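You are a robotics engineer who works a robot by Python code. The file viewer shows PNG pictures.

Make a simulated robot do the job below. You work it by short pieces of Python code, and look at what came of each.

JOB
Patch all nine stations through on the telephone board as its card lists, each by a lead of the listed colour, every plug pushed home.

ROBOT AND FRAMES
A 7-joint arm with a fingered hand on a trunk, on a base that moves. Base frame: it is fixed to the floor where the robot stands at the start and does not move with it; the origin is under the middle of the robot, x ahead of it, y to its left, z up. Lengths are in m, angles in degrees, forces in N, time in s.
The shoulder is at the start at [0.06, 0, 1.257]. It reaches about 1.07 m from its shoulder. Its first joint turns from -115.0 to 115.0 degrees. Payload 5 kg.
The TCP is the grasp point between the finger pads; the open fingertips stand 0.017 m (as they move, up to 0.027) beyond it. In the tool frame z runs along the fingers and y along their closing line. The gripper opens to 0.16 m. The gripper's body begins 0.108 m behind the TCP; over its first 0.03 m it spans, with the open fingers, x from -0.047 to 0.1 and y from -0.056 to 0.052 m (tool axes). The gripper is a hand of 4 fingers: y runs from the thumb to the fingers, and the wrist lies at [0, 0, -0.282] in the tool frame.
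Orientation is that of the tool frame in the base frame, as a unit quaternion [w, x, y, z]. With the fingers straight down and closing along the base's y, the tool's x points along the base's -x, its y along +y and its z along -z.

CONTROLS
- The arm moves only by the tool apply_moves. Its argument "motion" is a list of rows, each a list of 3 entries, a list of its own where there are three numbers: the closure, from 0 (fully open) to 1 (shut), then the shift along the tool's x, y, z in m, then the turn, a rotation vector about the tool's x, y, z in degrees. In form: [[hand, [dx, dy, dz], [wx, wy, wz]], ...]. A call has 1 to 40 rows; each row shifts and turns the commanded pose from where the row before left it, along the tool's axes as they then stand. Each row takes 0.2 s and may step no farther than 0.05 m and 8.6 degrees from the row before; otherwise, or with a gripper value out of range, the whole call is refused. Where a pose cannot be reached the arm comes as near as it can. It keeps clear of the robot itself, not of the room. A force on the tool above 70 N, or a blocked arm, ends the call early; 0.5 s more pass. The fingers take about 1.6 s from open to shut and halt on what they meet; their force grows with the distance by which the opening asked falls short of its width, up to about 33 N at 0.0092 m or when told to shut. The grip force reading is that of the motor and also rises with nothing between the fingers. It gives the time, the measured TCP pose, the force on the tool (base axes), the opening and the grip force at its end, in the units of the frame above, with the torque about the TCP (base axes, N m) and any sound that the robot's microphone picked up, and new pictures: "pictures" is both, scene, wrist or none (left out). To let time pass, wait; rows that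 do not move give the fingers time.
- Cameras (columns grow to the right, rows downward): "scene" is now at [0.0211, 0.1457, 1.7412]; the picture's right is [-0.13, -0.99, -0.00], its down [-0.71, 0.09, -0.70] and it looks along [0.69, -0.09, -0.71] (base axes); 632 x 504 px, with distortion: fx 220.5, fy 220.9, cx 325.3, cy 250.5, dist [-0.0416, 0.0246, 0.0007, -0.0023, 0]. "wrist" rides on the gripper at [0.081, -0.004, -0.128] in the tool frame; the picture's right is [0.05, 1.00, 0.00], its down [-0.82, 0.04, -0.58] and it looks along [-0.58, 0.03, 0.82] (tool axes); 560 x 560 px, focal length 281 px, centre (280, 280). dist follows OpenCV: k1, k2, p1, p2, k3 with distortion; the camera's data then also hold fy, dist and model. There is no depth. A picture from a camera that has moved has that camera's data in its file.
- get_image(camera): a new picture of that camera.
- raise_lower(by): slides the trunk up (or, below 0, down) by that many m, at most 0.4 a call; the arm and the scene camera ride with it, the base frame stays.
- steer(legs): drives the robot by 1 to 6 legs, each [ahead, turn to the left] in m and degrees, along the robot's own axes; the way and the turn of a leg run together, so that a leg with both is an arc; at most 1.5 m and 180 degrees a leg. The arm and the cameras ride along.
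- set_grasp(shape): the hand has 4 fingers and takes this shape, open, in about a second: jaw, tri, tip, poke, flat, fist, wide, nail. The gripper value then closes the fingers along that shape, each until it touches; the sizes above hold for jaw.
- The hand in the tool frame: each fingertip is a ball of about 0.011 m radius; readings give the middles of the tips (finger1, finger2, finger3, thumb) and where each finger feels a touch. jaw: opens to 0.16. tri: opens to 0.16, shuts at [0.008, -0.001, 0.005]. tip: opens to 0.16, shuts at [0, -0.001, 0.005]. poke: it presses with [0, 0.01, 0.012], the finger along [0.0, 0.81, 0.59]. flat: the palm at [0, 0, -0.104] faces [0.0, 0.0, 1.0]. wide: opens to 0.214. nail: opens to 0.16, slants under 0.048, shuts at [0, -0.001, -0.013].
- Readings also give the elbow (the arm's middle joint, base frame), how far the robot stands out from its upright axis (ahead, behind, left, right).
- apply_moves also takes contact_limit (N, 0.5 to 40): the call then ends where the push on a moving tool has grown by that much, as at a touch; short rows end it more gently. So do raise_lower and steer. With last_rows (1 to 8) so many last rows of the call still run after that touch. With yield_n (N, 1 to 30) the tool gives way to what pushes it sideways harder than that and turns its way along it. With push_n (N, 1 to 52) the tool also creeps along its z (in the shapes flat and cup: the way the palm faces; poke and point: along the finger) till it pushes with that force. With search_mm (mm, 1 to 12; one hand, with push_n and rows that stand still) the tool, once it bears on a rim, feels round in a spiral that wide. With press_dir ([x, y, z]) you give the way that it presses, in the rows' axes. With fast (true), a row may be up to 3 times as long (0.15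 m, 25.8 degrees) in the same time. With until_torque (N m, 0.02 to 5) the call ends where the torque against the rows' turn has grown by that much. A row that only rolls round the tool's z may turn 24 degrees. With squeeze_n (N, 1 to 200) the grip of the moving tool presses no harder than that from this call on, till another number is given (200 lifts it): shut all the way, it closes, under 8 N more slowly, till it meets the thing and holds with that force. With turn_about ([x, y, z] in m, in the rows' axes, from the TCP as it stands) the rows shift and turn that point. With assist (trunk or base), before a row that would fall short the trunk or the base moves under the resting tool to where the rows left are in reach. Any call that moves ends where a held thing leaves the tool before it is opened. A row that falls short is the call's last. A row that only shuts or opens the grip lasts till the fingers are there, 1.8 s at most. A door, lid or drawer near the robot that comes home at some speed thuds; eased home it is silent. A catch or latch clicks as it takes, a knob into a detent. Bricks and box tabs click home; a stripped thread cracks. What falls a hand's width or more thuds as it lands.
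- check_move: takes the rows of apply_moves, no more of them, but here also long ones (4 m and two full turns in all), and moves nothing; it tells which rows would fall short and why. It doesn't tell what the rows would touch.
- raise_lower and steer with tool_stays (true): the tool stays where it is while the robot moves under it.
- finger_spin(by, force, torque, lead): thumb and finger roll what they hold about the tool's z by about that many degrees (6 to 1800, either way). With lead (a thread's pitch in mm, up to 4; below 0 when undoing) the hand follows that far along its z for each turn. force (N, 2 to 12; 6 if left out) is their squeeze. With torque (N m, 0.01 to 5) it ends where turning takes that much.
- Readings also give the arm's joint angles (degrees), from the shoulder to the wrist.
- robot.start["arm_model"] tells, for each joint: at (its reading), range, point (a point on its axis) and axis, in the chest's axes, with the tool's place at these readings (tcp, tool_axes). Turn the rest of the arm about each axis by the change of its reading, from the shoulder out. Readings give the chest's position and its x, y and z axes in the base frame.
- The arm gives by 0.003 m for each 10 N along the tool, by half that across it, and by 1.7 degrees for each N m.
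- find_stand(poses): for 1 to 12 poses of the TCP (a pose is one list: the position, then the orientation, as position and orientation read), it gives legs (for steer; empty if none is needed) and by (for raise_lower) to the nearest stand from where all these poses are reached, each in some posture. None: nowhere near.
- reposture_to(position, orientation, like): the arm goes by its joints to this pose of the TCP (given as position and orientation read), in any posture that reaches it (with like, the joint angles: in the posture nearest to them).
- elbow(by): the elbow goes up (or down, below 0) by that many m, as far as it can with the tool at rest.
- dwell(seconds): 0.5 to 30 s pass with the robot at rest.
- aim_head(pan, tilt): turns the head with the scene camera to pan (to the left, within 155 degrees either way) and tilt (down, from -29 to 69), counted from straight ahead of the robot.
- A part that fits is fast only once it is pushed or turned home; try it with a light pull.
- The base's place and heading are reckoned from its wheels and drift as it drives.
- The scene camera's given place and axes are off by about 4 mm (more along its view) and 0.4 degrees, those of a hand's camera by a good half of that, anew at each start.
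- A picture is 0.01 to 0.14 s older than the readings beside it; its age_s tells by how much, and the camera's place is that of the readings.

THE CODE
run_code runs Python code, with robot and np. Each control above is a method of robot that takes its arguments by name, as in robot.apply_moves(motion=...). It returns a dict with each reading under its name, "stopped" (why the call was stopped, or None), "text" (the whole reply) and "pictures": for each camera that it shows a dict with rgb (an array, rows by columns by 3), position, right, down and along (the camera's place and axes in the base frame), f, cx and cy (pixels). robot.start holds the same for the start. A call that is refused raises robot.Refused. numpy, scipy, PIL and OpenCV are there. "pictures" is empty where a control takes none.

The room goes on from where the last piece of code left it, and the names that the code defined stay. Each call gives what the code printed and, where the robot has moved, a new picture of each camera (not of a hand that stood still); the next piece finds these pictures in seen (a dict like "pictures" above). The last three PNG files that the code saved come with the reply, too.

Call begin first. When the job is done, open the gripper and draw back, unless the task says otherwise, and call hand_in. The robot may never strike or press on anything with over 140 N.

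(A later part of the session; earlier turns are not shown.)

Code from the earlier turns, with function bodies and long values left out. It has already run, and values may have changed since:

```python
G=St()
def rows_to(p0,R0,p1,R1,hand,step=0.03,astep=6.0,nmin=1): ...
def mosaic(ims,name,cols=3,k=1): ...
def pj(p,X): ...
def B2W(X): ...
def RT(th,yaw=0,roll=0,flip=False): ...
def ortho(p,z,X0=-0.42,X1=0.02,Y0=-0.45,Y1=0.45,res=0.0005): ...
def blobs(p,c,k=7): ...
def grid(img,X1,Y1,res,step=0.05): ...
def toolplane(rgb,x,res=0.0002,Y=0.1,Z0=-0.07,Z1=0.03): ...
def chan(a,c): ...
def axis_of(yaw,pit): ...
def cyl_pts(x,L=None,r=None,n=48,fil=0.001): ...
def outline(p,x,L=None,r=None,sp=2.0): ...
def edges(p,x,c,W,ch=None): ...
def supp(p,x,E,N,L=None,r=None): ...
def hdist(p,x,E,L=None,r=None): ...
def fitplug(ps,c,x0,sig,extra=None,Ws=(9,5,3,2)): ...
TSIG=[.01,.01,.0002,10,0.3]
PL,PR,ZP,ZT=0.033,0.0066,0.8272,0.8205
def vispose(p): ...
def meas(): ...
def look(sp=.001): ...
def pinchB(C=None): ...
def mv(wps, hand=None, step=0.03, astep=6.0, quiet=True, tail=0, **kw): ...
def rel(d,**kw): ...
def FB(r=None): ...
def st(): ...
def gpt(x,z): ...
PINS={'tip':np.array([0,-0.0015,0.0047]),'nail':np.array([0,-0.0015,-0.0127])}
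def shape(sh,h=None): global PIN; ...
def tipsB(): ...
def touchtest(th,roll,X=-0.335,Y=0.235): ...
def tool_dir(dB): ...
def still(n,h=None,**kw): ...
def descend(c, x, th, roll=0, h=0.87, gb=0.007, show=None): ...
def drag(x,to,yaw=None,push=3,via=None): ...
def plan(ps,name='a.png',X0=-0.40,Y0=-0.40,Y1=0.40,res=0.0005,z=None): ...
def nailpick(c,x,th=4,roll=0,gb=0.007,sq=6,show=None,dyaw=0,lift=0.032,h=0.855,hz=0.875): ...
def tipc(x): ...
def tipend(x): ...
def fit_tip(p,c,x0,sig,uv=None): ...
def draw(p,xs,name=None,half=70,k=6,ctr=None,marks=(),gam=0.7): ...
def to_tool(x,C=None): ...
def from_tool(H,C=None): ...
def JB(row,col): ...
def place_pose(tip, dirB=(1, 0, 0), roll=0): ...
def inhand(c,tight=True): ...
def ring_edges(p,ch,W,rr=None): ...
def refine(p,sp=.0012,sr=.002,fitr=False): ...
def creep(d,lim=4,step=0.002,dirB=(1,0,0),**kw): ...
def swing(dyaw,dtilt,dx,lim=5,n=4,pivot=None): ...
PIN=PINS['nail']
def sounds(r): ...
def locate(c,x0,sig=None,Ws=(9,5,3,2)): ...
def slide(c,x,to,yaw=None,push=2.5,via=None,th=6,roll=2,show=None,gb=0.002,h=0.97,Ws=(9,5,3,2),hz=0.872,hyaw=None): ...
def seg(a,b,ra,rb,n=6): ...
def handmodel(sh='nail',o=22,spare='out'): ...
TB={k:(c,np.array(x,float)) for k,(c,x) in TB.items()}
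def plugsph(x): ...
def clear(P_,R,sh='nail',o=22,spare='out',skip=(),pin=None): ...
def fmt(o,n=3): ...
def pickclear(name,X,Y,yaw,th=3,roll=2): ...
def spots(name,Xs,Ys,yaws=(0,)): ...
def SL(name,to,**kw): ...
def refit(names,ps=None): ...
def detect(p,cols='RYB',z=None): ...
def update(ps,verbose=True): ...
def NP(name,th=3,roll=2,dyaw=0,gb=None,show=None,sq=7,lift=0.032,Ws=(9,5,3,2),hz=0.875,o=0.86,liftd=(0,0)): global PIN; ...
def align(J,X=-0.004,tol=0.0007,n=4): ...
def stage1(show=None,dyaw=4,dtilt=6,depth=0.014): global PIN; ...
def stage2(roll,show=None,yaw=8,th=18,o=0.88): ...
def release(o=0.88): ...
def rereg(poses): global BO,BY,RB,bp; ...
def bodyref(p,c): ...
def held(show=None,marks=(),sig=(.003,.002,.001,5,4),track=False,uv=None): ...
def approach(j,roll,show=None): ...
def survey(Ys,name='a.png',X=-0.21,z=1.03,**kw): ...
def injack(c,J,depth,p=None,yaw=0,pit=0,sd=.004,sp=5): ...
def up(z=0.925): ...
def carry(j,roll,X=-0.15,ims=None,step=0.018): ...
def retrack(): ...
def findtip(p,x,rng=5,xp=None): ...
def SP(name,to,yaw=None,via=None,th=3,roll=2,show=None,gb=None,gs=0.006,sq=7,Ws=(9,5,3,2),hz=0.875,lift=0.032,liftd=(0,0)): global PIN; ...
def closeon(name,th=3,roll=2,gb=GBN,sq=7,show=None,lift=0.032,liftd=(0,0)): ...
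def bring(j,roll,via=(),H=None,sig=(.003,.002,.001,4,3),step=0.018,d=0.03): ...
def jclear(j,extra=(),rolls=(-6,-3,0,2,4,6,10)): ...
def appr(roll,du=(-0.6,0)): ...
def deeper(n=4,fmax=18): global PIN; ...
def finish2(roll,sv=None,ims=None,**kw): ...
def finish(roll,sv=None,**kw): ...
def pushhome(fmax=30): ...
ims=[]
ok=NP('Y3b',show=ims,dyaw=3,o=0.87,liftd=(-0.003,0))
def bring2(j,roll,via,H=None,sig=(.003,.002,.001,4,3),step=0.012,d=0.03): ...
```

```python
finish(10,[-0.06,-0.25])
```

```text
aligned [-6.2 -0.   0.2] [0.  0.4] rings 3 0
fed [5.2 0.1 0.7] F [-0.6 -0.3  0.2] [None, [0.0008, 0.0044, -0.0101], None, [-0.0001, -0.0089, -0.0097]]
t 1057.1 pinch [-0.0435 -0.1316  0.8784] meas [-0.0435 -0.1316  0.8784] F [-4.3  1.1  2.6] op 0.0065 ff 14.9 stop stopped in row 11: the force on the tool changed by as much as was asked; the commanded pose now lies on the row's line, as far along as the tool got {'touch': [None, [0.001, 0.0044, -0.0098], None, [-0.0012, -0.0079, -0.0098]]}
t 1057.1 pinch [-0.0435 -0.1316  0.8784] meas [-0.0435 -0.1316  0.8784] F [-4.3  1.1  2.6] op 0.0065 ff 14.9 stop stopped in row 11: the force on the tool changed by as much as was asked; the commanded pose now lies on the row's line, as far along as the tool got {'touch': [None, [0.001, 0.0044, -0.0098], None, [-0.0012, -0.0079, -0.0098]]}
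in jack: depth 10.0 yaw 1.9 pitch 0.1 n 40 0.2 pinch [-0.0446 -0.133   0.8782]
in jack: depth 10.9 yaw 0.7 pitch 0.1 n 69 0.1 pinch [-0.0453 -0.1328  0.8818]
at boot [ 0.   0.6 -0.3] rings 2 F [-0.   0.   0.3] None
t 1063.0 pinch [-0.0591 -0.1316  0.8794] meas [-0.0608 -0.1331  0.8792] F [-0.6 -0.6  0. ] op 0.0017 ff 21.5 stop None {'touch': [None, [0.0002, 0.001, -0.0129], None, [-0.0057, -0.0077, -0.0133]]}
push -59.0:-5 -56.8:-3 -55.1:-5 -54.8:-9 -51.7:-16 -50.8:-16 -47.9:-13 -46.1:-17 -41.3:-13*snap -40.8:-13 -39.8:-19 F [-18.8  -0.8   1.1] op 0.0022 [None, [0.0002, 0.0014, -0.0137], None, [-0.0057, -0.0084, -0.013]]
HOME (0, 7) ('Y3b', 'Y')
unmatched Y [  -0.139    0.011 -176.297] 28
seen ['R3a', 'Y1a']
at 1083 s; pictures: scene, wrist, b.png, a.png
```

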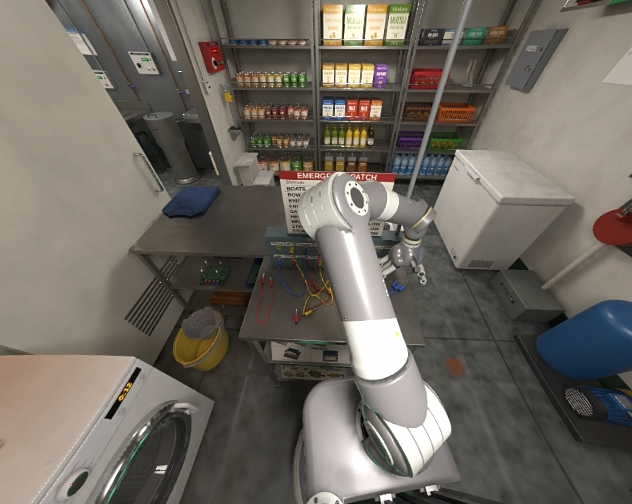

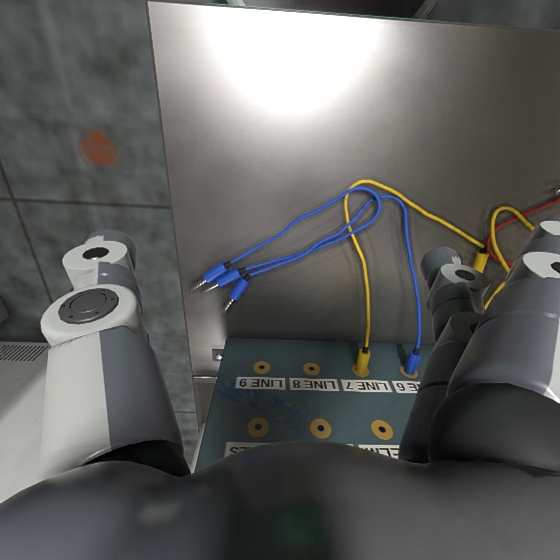

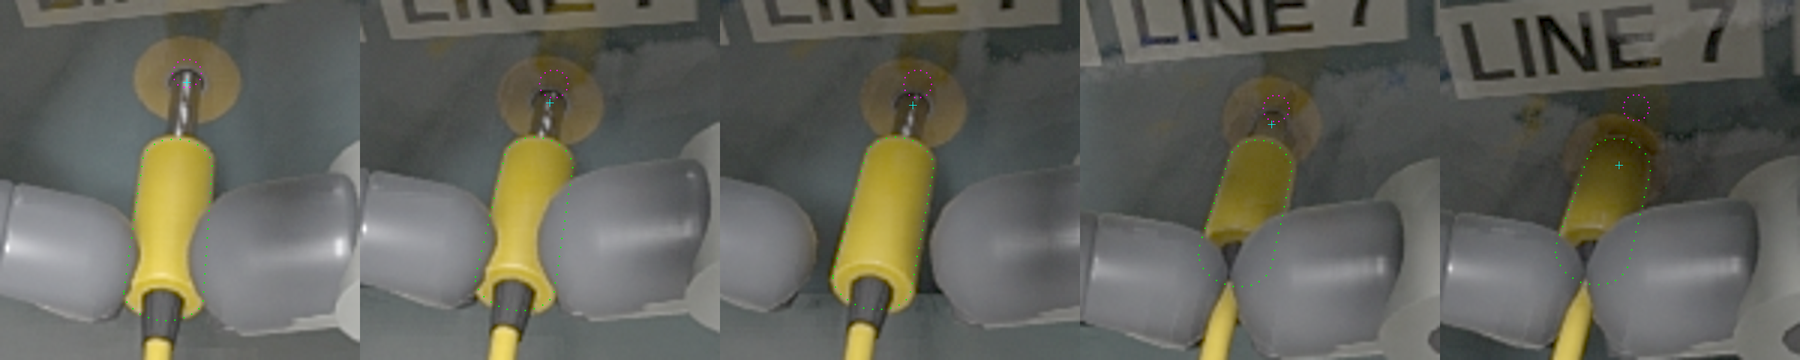

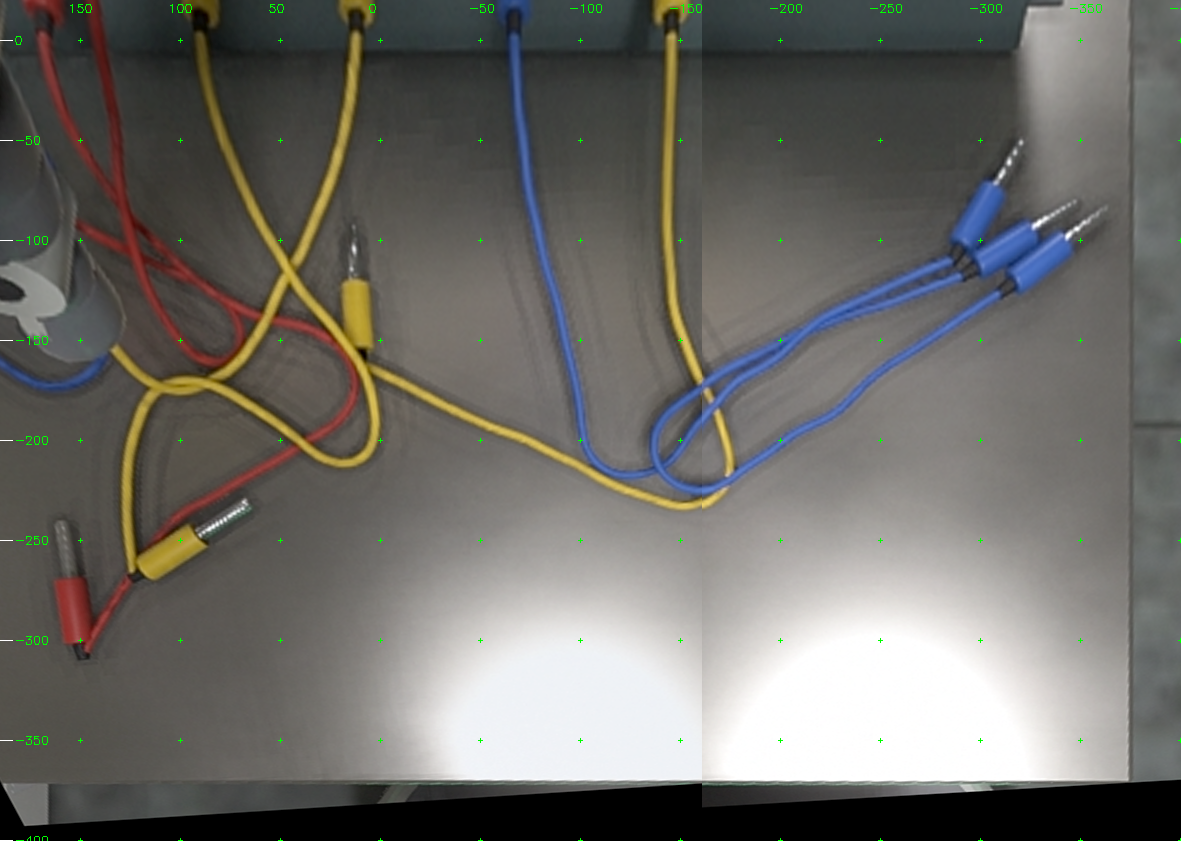

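```python
TB['Y3a']=('Y',np.array([-0.139,0.011,ZP,3.7,0]))
TB['B2b']=('B',np.array([-0.087,-0.297,ZP,-33,0]));TB['B3a']=('B',np.array([-0.104,-0.312,ZP,-58,0]));TB['B3b']=('B',np.array([-0.110,-0.328,ZP,-50,0]))
print(PINS)
shape('tip')
mv([([-0.2,-0.08,0.97],RT(3,40,3)),([-0.182,-0.03,0.89],RT(3,66,4))],hand=0.7,step=0.03,tail=2);p=look()
def cordpts(p,c,P0,rad=0.03,z=0.8228):
    # table points near P0 that show the colour c
    g=np.mgrid[-rad:rad:0.0005,-rad:rad:0.0005].reshape(2,-1).T;g=g[np.hypot(*g.T)<rad]+P0[:2]
    uv=np.round(pj(p,B2W(np.c_[g,np.full(len(g),z)]))).astype(int);ok=(uv>=0).all(1)&(uv<560).all(1);g,uv=g[ok],uv[ok]
    a=p['rgb'][uv[:,1],uv[:,0]].astype(float);s=a.sum(1)+10
    m={'Y':(np.minimum(a[:,0],a[:,1])-a[:,2])/s>0.16,'B':(a[:,2]-a[:,0])/s>0.16,'R':(a[:,0]-a[:,1])/s>0.2}[c]
    q=g[m];mu=q.mean(0);v=np.linalg.svd(q-mu,full_matrices=False)[2][0]
    return mu+v*((P0[:2]-mu)@v),np.degrees(np.arctan2(v[1],v[0])),len(q),np.std((q-mu)@[-v[1],v[0]])
print(cordpts(p,'Y',np.array([-0.183,-0.032]),0.015))
```

```text
{'tip': array([ 0.    , -0.0015,  0.0047]), 'nail': array([ 0.    , -0.0015, -0.0127])}
(array([-0.1853, -0.0309]), np.float64(64.40657893438659), 586, np.float64(0.001456134266443))
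at 1088 s; pictures: scene, wrist
```

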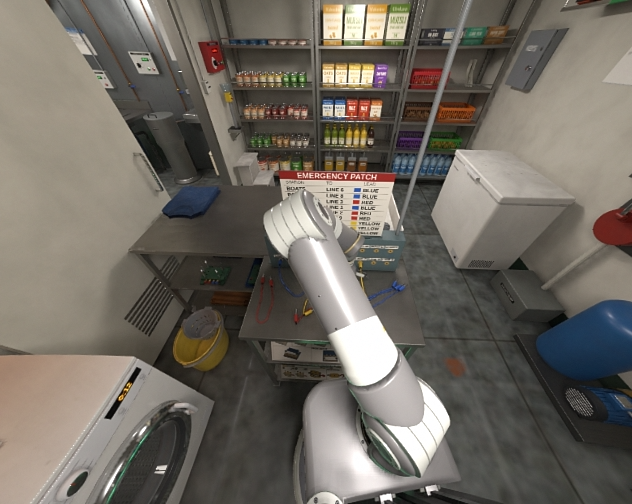

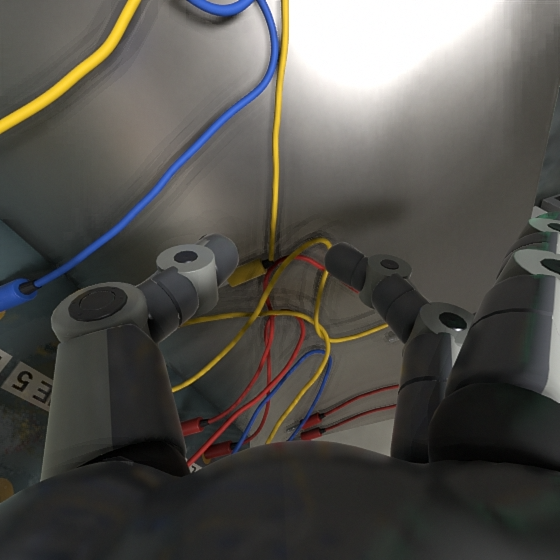

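```python
def cdrag(P0,path,yaw,roll=6,push=2.5,yaw2=None,h=0.97):
    R=RT(3,yaw,roll);o=lambda y:0.0135*np.array([-np.sin(np.radians(y)),np.cos(np.radians(y))])
    mv([(np.r_[P0+o(yaw),0.87],R)],step=0.01);mv([(np.r_[P0+o(yaw),0.85],R)],hand=h,step=0.008,tail=2);look()
    mv([(np.r_[P0+o(yaw),0.828],R)],step=0.002,contact_limit=3)
    dn=tool_dir([0,0,-1]);still(3,push_n=push,press_dir=dn);st();z=pinchB()[2]
    ys=np.linspace(yaw,yaw if yaw2 is None else yaw2,len(path)+1)[1:]
    r=mv([(np.r_[np.array(v)+o(y),z],RT(3,y,roll)) for v,y in zip(path,ys)],step=0.006,astep=3,push_n=push,press_dir=dn,tail=1);G.C=meas();st()
    rel([0,0,0.012],step=0.006);rel([0,0,0.03],step=0.015,hand=0.8,tail=1);look()
cdrag(np.array([-0.1853,-0.0309]),[[-0.203,-0.06],[-0.245,-0.085],[-0.30,-0.11]],66)
survey([-0.12])
```

```text
t 1093.5 pinch [-0.1967 -0.0255  0.8384] meas [-0.1967 -0.0255  0.8384] F [-0.3 -0.2  1.3] op 0.0052 ff 0.1 stop stopped in row 7: the force on the tool changed by as much as was asked; the commanded pose now lies on the row's line, as far along as the tool got {}
t 1094.9 pinch [-0.1968 -0.0254  0.8381] meas [-0.1968 -0.0254  0.8381] F [-0.2 -0.2  2.2] op 0.0059 ff 0.1 stop None {}
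t 1101.0 pinch [-0.3089 -0.1045  0.8395] meas [-0.3089 -0.1045  0.8395] F [0.7 0.  3.1] op 0.0038 ff 0.0 stop None {}
OFF by [ 0.007   0.004  -0.0017]
at 1107 s; pictures: scene, wrist, a.png
```

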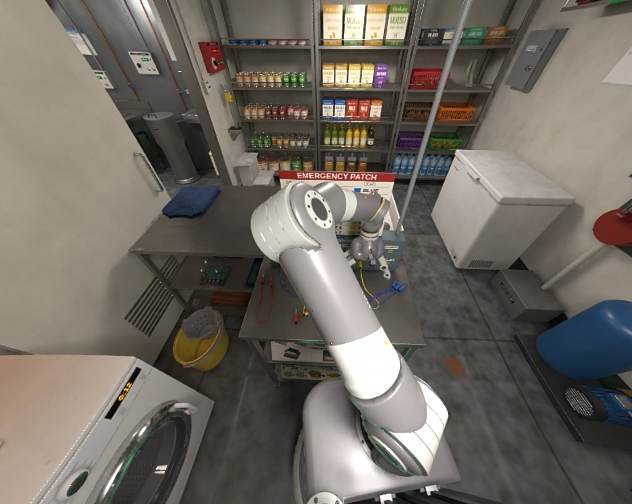

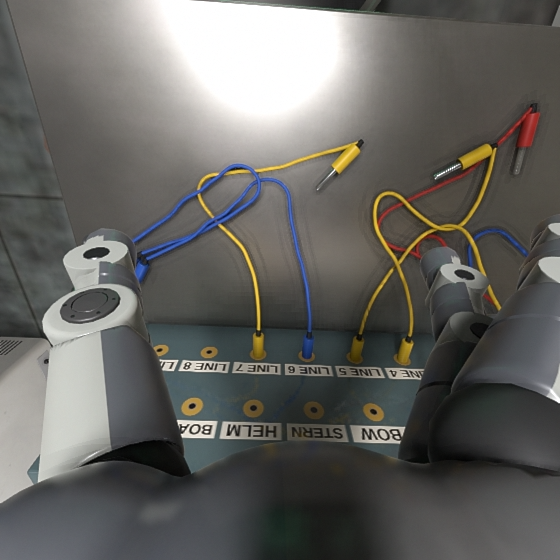

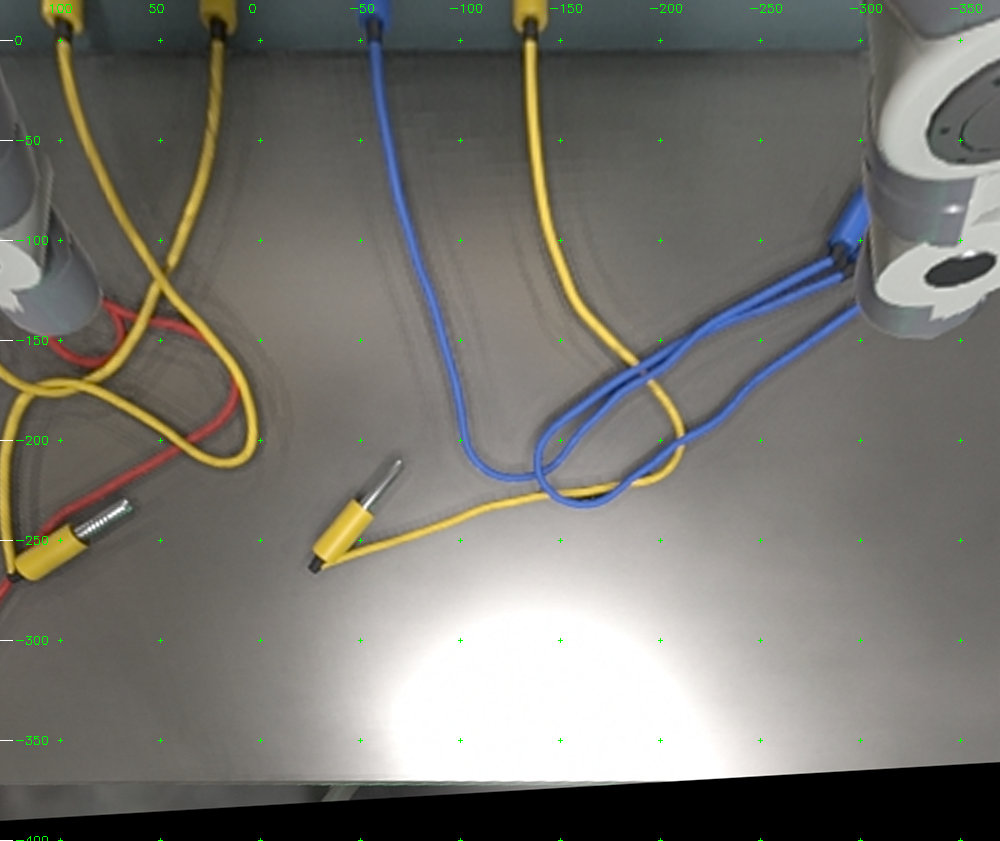

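```python
TB['Y3a']=('Y',np.array([-0.245,-0.042,ZP,-38,0]))
mv([([-0.16,-0.28,0.98],RT(3,10,4)),([-0.115,-0.315,0.885],RT(3,36,4))],hand=0.5,step=0.03,tail=2);p=look();print(p['nm'])
xs=[]
for k in ['B2b','B3a','B3b']:
    x,i=fitplug(p,'B',TB[k][1],TSIG,Ws=(7,5,3,2));print(k,x.round(4),i['n'],i['med']);xs.append(x)
draw(p,xs,'b.png',half=110,k=5,ctr=pj(p,B2W(xs[1][:3]))[0])
```

```text
4
B2b [ -0.0904  -0.2989   0.8272 -30.1336   0.0184] 51 0.01529599622671185
B3a [ -0.1056  -0.3123   0.8272 -57.248   -0.0325] 42 0.1356074426316809
B3b [ -0.1133  -0.3286   0.8272 -52.33     0.0089] 55 0.2446206283479171
at 1110 s; pictures: scene, wrist, b.png
```

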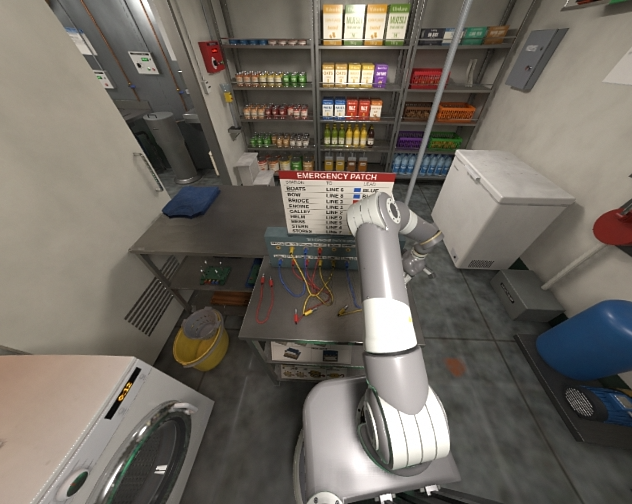

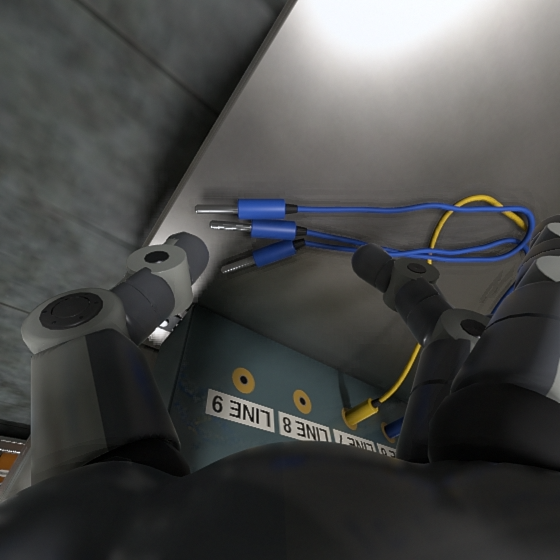

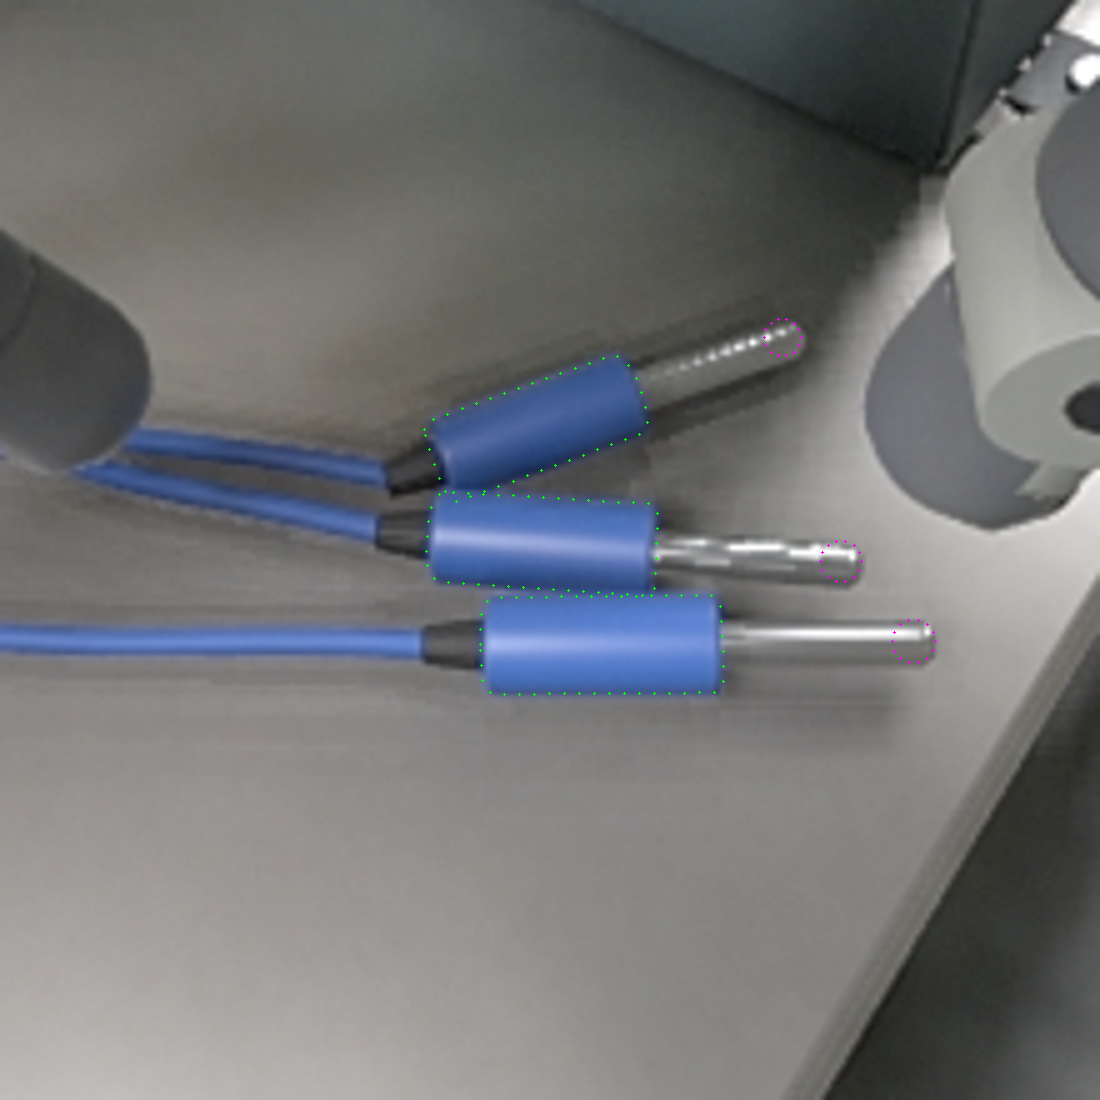

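```python
for k,x in zip(['B2b','B3a','B3b'],xs): TB[k]=('B',x)
x=TB['B3b'][1];P0=(x[:3]-0.058*axis_of(x[3],0))[:2];c0=cordpts(p,'B',P0,0.010,z=0.824);print(P0,c0)
cdrag(c0[0],[[-0.19,-0.272],[-0.24,-0.268],[-0.295,-0.265]],36,roll=6,yaw2=30)
survey([-0.25])
```

```text
[-0.1488 -0.2827] (array([-0.1468, -0.2811]), np.float64(-51.302619568941715), 335, np.float64(0.001278113933031996))
t 1115.7 pinch [-0.1555 -0.269   0.8396] meas [-0.1555 -0.269   0.8396] F [ 0.2 -0.2  1.7] op 0.0054 ff 0.1 stop stopped in row 8: the force on the tool changed by as much as was asked; the commanded pose now lies on the row's line, as far along as the tool got {}
t 1116.5 pinch [-0.1554 -0.269   0.8396] meas [-0.1554 -0.269   0.8396] F [ 0.3 -0.5  2.2] op 0.0044 ff 0.2 stop None {}
t 1122.7 pinch [-0.3008 -0.2552  0.8391] meas [-0.3008 -0.2552  0.8391] F [1.  0.3 1.8] op 0.0064 ff 0.0 stop None {}
at 1127 s; pictures: scene, wrist, a.png
```

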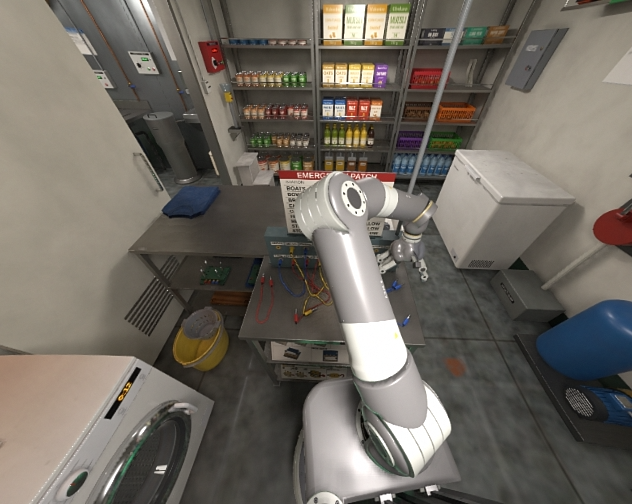

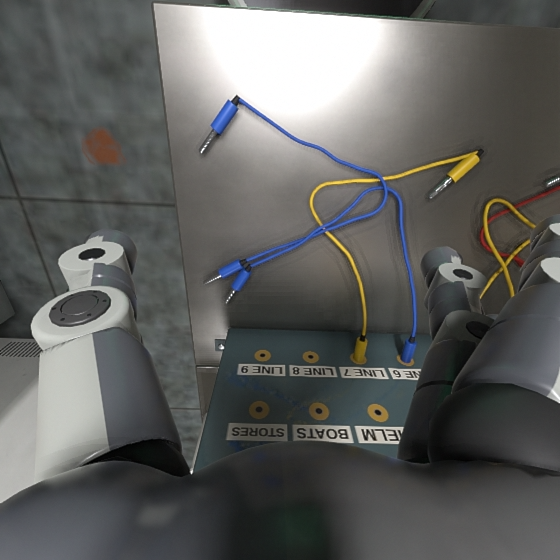

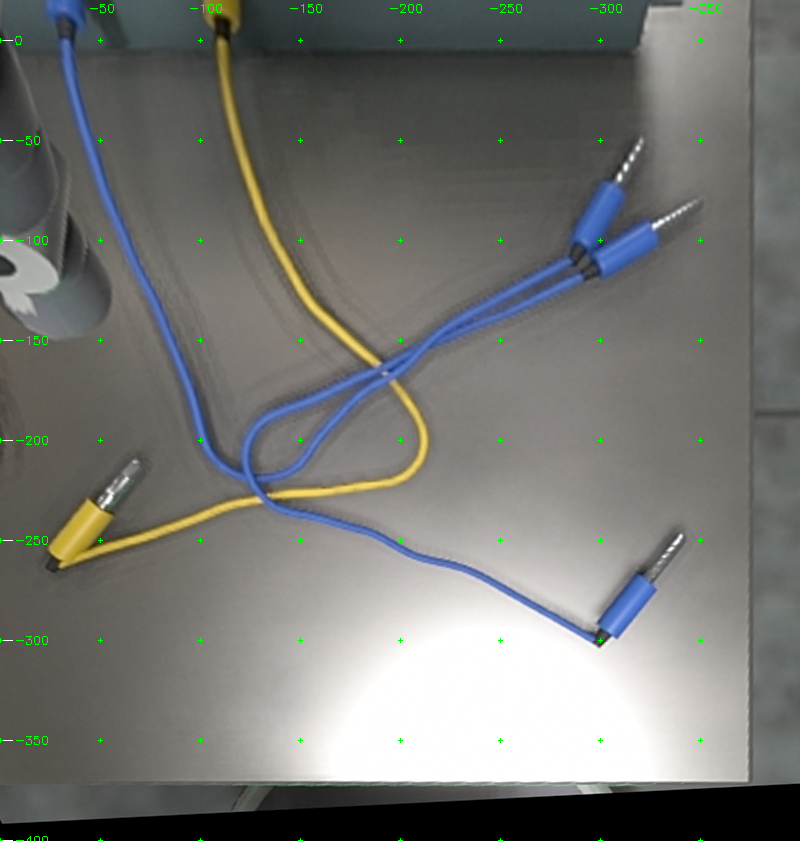

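```python
TB['B3b']=('B',np.array([-0.283,-0.313,ZP,-37,0]))
print(robot.check_move(motion=rows_to(*G.C,B2W([-0.12,-0.315,0.93])-RT(6,123,2)@PIN,RT(6,123,2),0.6,0.05,8))['text'][:400])
mv([([-0.15,-0.30,0.98],RT(6,60,2)),([-0.12,-0.315,0.93],RT(6,123,2))],hand=0.6,step=0.03,tail=1);print(G.r['joint angles']);look()
ims=[]
xn=SL('B3a',[-0.205,-0.262],yaw=-66,hyaw=123,gb=-0.006,via=[[-0.15,-0.305]],show=ims,Ws=(7,5,3,2))
mosaic(ims,'b.png',cols=2)
```

```text
every row is in reach
fingertips at the last pose, as now bent (base frame): [[0.431, -0.351, 0.949], [0.448, -0.309, 0.929], [0.406, -0.297, 0.956], [0.617, -0.236, 0.926]]
OFF by [-0.0049 -0.0047 -0.0009]
[1.7, 52.6, -41.4, 91.0, -120.3, -69.8, -61.4]
plug [ -0.1084  -0.3164   0.8272 -57.8029  -0.0277] 47 0.03 rings 0
t 1135.4 pinch [-0.104  -0.3212  0.8474] meas [-0.104  -0.3212  0.8474] F [ 0.3 -0.5 -0.1] op 0.0055 ff 0.0 stop stopped in row 4: the force on the tool changed by as much as was asked; the commanded pose now lies on the row's line, as far along as the tool got {}
OFF by [-0.0017  0.0016 -0.0079]
t 1140.3 pinch [-0.2031 -0.2666  0.836 ] meas [-0.2031 -0.2666  0.836 ] F [ 1.  -0.1  2.5] op 0.0056 ff 0.2 stop None {'touch': [None, None, None, [0.0078, -0.0172, 0.019]]}
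now [ -0.2012  -0.2544   0.8272 -91.4444   0.0049] 18 0.18
at 1142 s; pictures: scene, wrist, b.png
```

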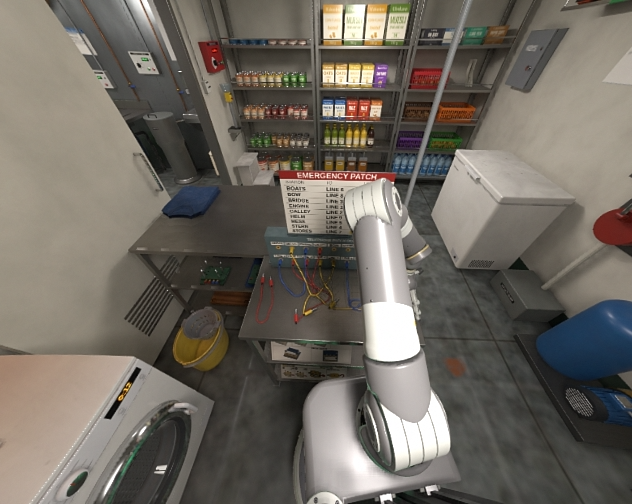

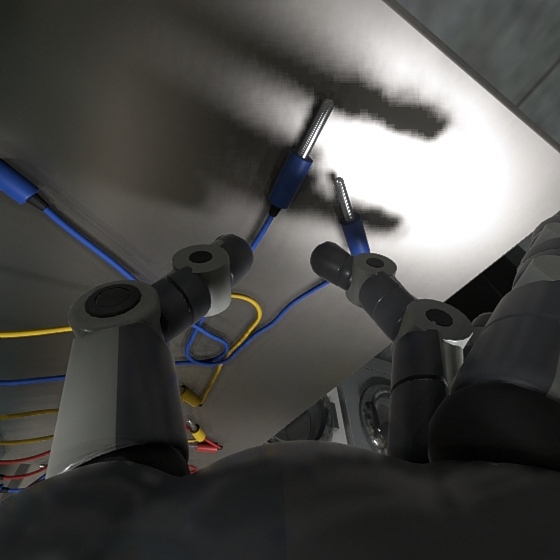

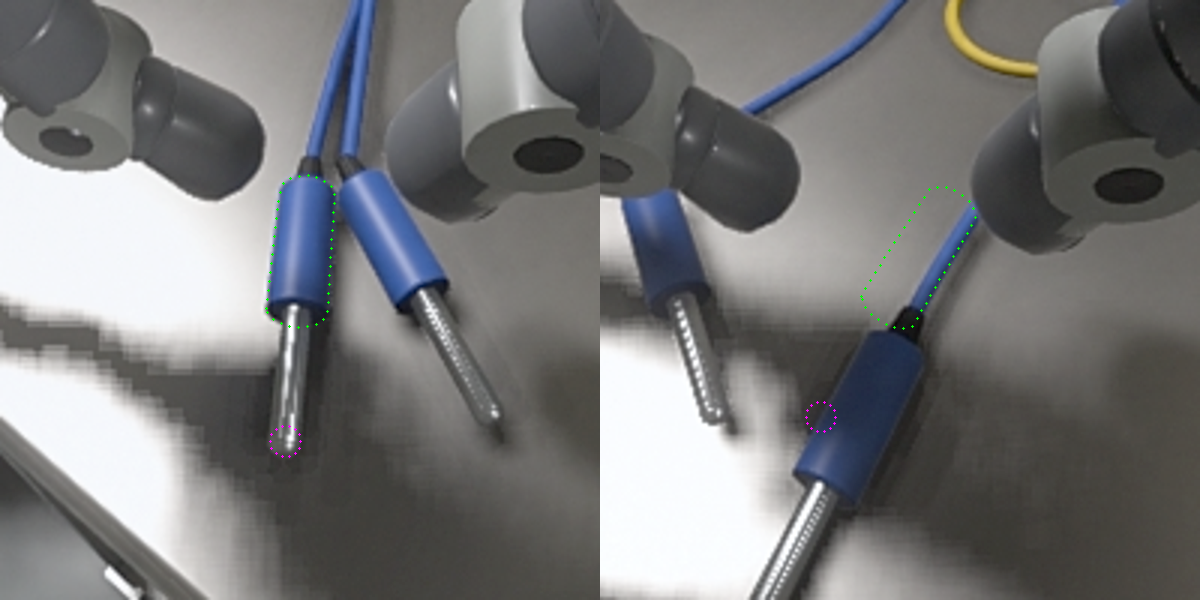

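```python
up(0.95);mv([([-0.2,-0.26,1.0],RT(0,60,0))],hand=0.3,step=0.04)
survey([-0.26]);TB['B3a']=('B',np.array([-0.2,-0.29,ZP,-95,0]));update(G.sv)
```

```text
OFF by [0.0052 0.0041 0.0002]
B3a -> [ -0.192  -0.29  -88.76 ]
unmatched Y [ -0.215   0.    -38.052] 30
unmatched B [ -0.043  -0.217 -30.202] 27
unmatched B [ -0.253  -0.276 -38.87 ] 43
seen ['B3a']
at 1149 s; pictures: scene, wrist, a.png
```

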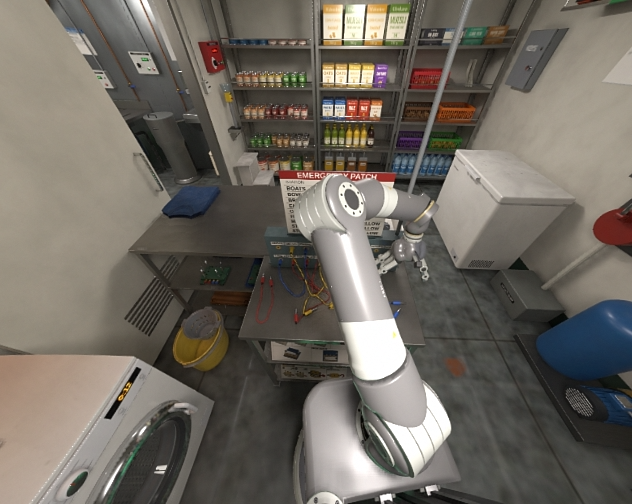

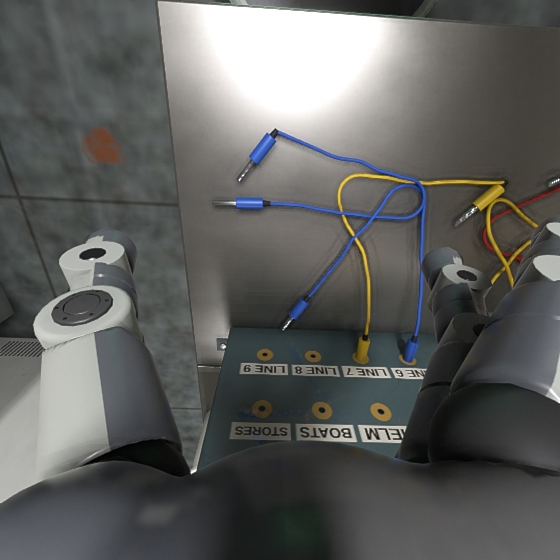

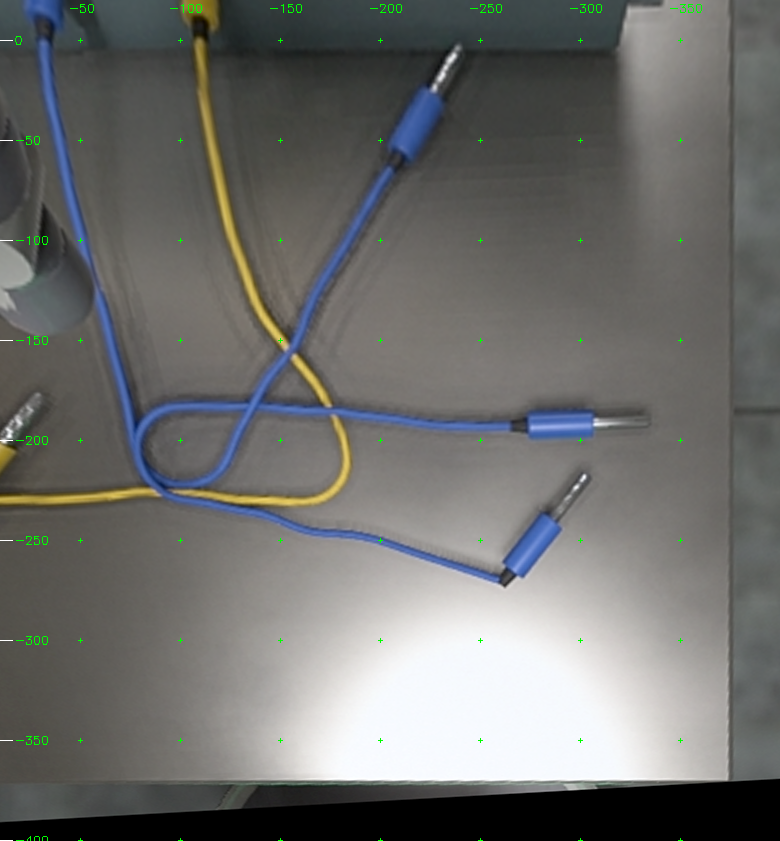

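```python
TB['B2b']=('B',np.array([-0.043,-0.217,ZP,-30,0]));TB['B3b']=('B',np.array([-0.253,-0.276,ZP,-39,0]));TB['Y3a']=('Y',np.array([-0.215,0.0,ZP,-38,0]))
x=TB['B3a'][1];g=x[:3]-0.006*axis_of(x[3],0)
print(fmt(clear(np.r_[g[:2],0.8365],RT(3,x[3],2),o=8,skip=('B3a',)),4));print(fmt(pickclear('B3a',*x[[0,1,3]]),4))
spots('B3a',[-0.155,-0.165,-0.175,-0.185],[-0.28,-0.295,-0.31],yaws=(-89,-78))
print(G.r['joint angles'])
```

```text
[(-1, 'thumb', 'B3b'), (26, 'f1', 'B2b'), (35, 'finger', 'B3b'), (55, 'f3', 'panel')]
[(-9, 'thumb', 'B3b'), (19, 'thumb', 'B3b'), (21, 'f1', 'B2b'), (21, 'thumb', 'B3b')]
yaw -89  Y: -280 -295 -310
   X -155     0   10    3
   X -165     0    4   -3
   X -175     5    0   -6
   X -185     0   -5   -7
yaw -78  Y: -280 -295 -310
   X -155    -7   -4    3
   X -165    -8   -1   -2
   X -175    -5   -5   -5
   X -185    -5   -6   -7
[-26.6, 46.2, -68.8, 108.3, -114.8, -79.6, 63.0]
at 1149 s; pictures: none, as the robot has not moved
```

```python
ims=[]
mv([([-0.25,-0.276,0.93],RT(6,-39,3))],hand=0.7,step=0.035,tail=1);look()
xn=SL('B3b',[-0.312,-0.255],yaw=-25,roll=3,show=ims)
mosaic(ims,'b.png',cols=2);print(fmt(pickclear('B3a',*TB['B3a'][1][[0,1,3]]),4),G.r['joint angles'])
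```

```text
plug [ -0.2507  -0.2755   0.8272 -38.4318   0.0203] 59 0.17 rings 0
t 1155.2 pinch [-0.2524 -0.2747  0.8401] meas [-0.2524 -0.2747  0.8401] F [-0.6 -0.3  0.5] op 0.0057 ff 0.0 stop stopped in row 8: the force on the tool changed by as much as was asked; the commanded pose now lies on the row's line, as far along as the tool got {'touch': [None, None, None, [0.0013, -0.0071, 0.0133]]}
t 1159.0 pinch [-0.3154 -0.254   0.8364] meas [-0.3154 -0.254   0.8364] F [ 1.  -0.6  3.1] op 0.0047 ff 0.1 stop None {'touch': [None, [0.0002, 0.0059, 0.011], None, [0.0001, -0.0067, 0.0112]]}
now [ -0.31    -0.2533   0.8272 -27.1274   0.0108] 58 0.0
[(16, 'thumb', 'B3b'), (21, 'f1', 'B2b'), (33, 'thumb', 'B3b'), (36, 'f1', 'B2b')] [-22.6, 50.0, -57.7, 139.8, -76.2, -48.6, 29.5]
at 1161 s; pictures: scene, wrist, b.png
```

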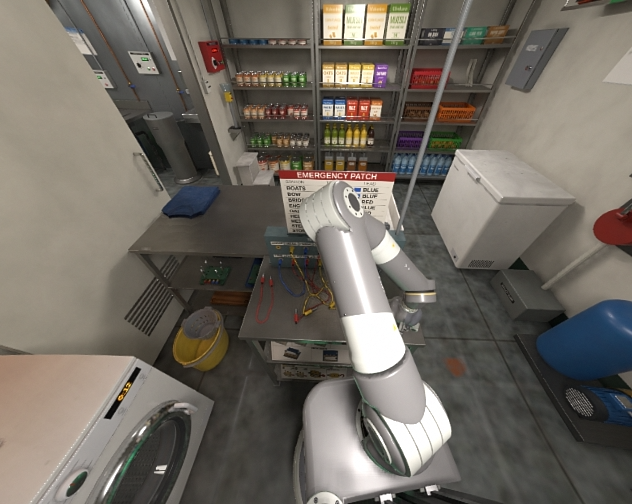

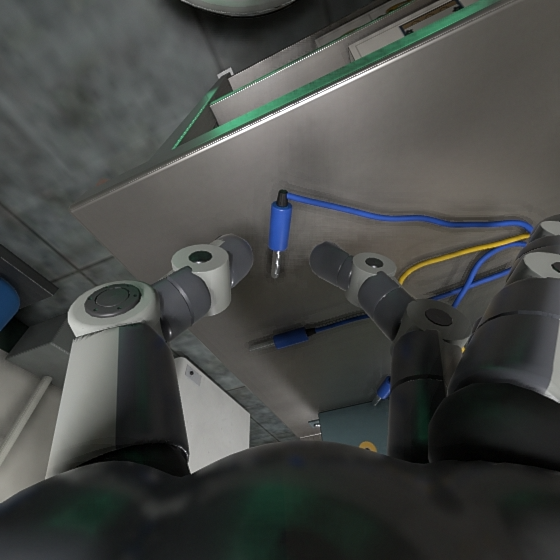

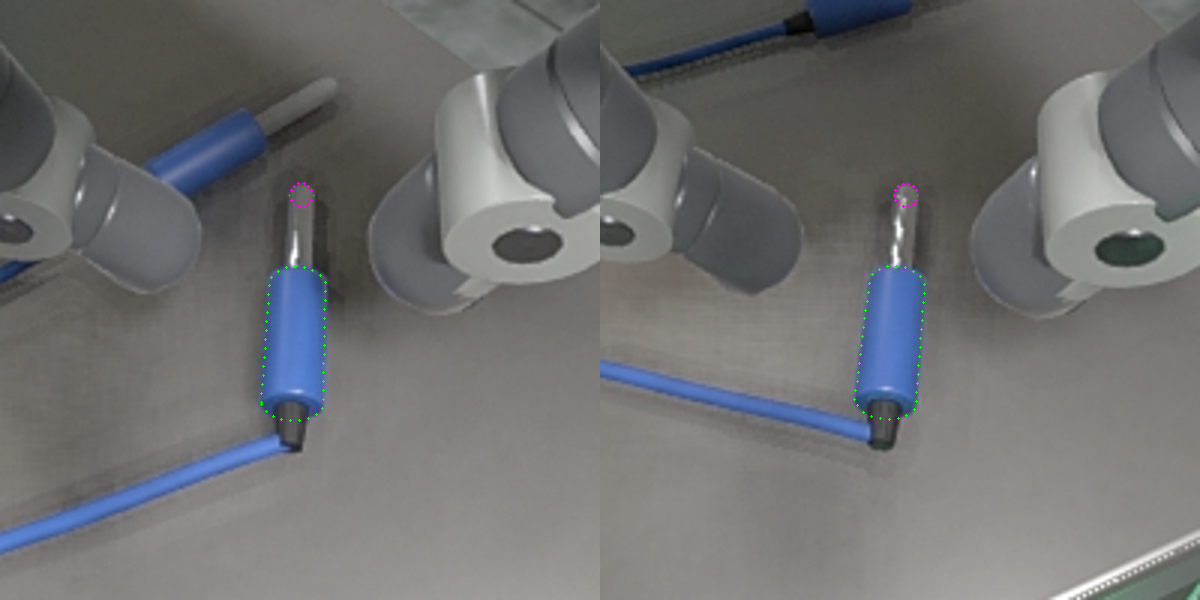

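```python
ims=[];up(0.93);shape('nail')
mv([([-0.195,-0.28,0.92],RT(3,-89,2))],hand=0.7,step=0.03,tail=2);print(G.r['joint angles'])
x=locate('B',TB['B3a'][1],Ws=(12,9,5,3,2));print(x,G.fit['n']);ims.append(draw(G.p,[x],half=60,k=5))
if G.fit['n']>30:
    TB['B3a']=('B',x);ok=NP('B3a',show=ims);print(ok)
    if ok: held(ims)
mosaic(ims,'b.png',cols=3,k=0.8)
```

```text
[-22.3, 57.1, -61.9, 116.1, -96.4, -58.6, 126.6]
[ -0.1887  -0.2941   0.8272 -90.0776  -0.0157] 42
plug [ -0.1888  -0.2936   0.8272 -90.6184  -0.0124] 23 0.17 rings 0
t 1170.7 pinch [-0.1896 -0.2834  0.8318] meas [-0.1896 -0.2834  0.8318] F [-0.4  0.1  2.3] op 0.0227 ff 0.0 stop stopped in row 10: the force on the tool changed by as much as was asked; the commanded pose now lies on the row's line, as far along as the tool got {'touch': [None, None, None, [0.0011, -0.0247, -0.0021]]}
t 1171.7 pinch [-0.1899 -0.2834  0.832 ] meas [-0.1899 -0.2834  0.832 ] F [-0.2  0.1  2.9] op 0.0225 ff 0.0 stop None {'touch': [None, None, None, [0.0012, -0.0244, -0.0019]]}
t 1172.8 pinch [-0.1896 -0.2841  0.8319] meas [-0.1896 -0.2841  0.8319] F [-0.6 -0.4  1.7] op 0.0099 ff 6.7 stop None {'touch': [None, [0.0009, 0.0055, -0.0102], None, [-0.0006, -0.011, -0.0091]]}
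t 1174.1 pinch [-0.1896 -0.2841  0.8639] meas [-0.1908 -0.2841  0.8624] F [0.9 0.8 0.3] op 0.0079 ff 6.9 stop None {'touch': [None, [0.0002, 0.0049, -0.0085], None, [0.0, -0.0076, -0.0113]]}
True
tip offset px -0.5 -1.5
in hand [ -0.1917  -0.2937   0.8593 -88.4911  -1.528 ] n 23 0.02 q 1.57 rings 0 H [-0.0092 -0.0032 -0.0082] [-0.996  0.036  0.081] op 0.0079
at 1174 s; pictures: scene, wrist, b.png
```

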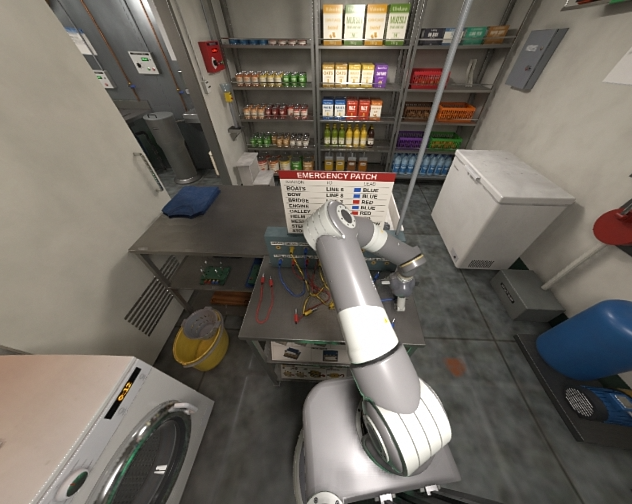

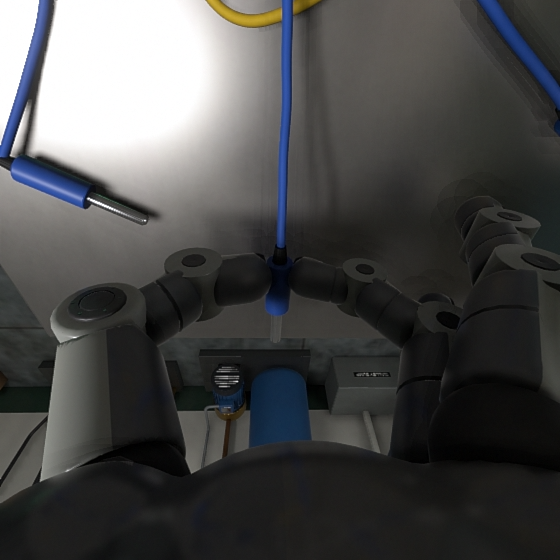

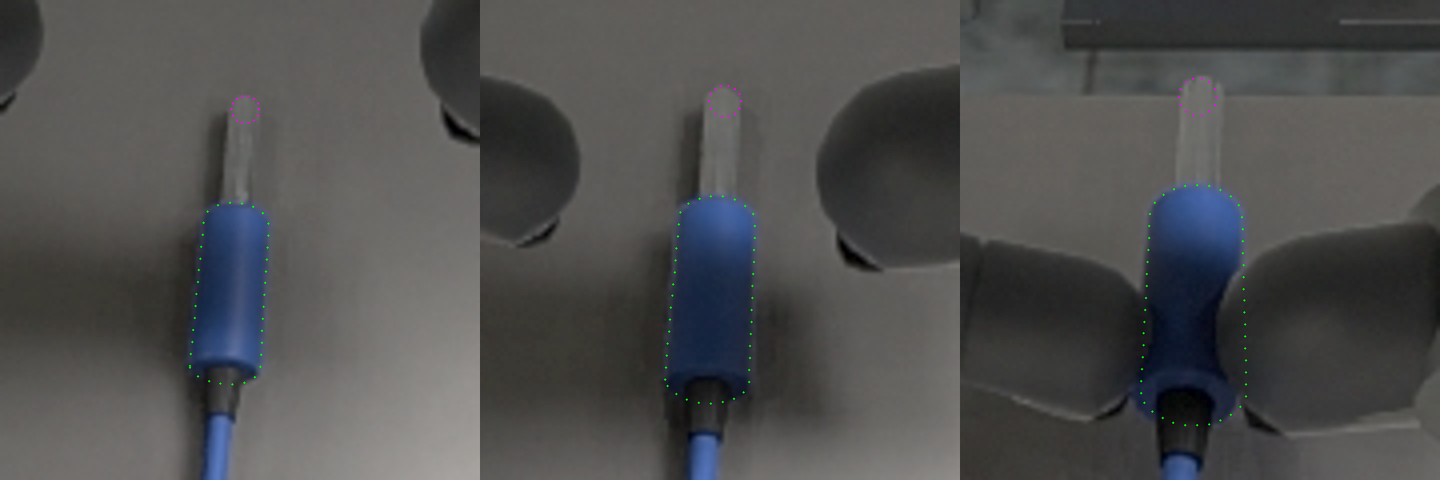

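```python
bring2((0,8),10,[([-0.19,-0.283,0.90],None),([-0.16,-0.27,0.91],RT(3,-50,8)),([-0.12,-0.23,0.91],RT(3,-15,10)),([-0.10,-0.203,0.90],'R')],H=([-0.0092,-0.0032,-0.0085],[-0.997,0.02,0.075]));print(G.r['joint angles'])
```

```text
t 1180.7 pinch [-0.0855 -0.1971  0.8832] meas [-0.0886 -0.1946  0.8831] F [-0.1  0.1 -0.2] op 0.0079 ff 6.8 stop None {'touch': [None, [-0.0004, 0.0053, -0.0093], None, [0.0, -0.0078, -0.0108]]}
tip offset px -0.5 -0.5
in hand [-0.0816 -0.1943  0.8798 -0.7942  0.509 ] n 49 0.25 q 1.4 rings 3 H [-0.0078 -0.0026 -0.0094] [-0.998  0.012  0.068] op 0.0079
[-14.3, 60.7, -48.9, 98.7, -91.6, -65.4, 50.9]
at 1181 s; pictures: scene, wrist, b.png
```

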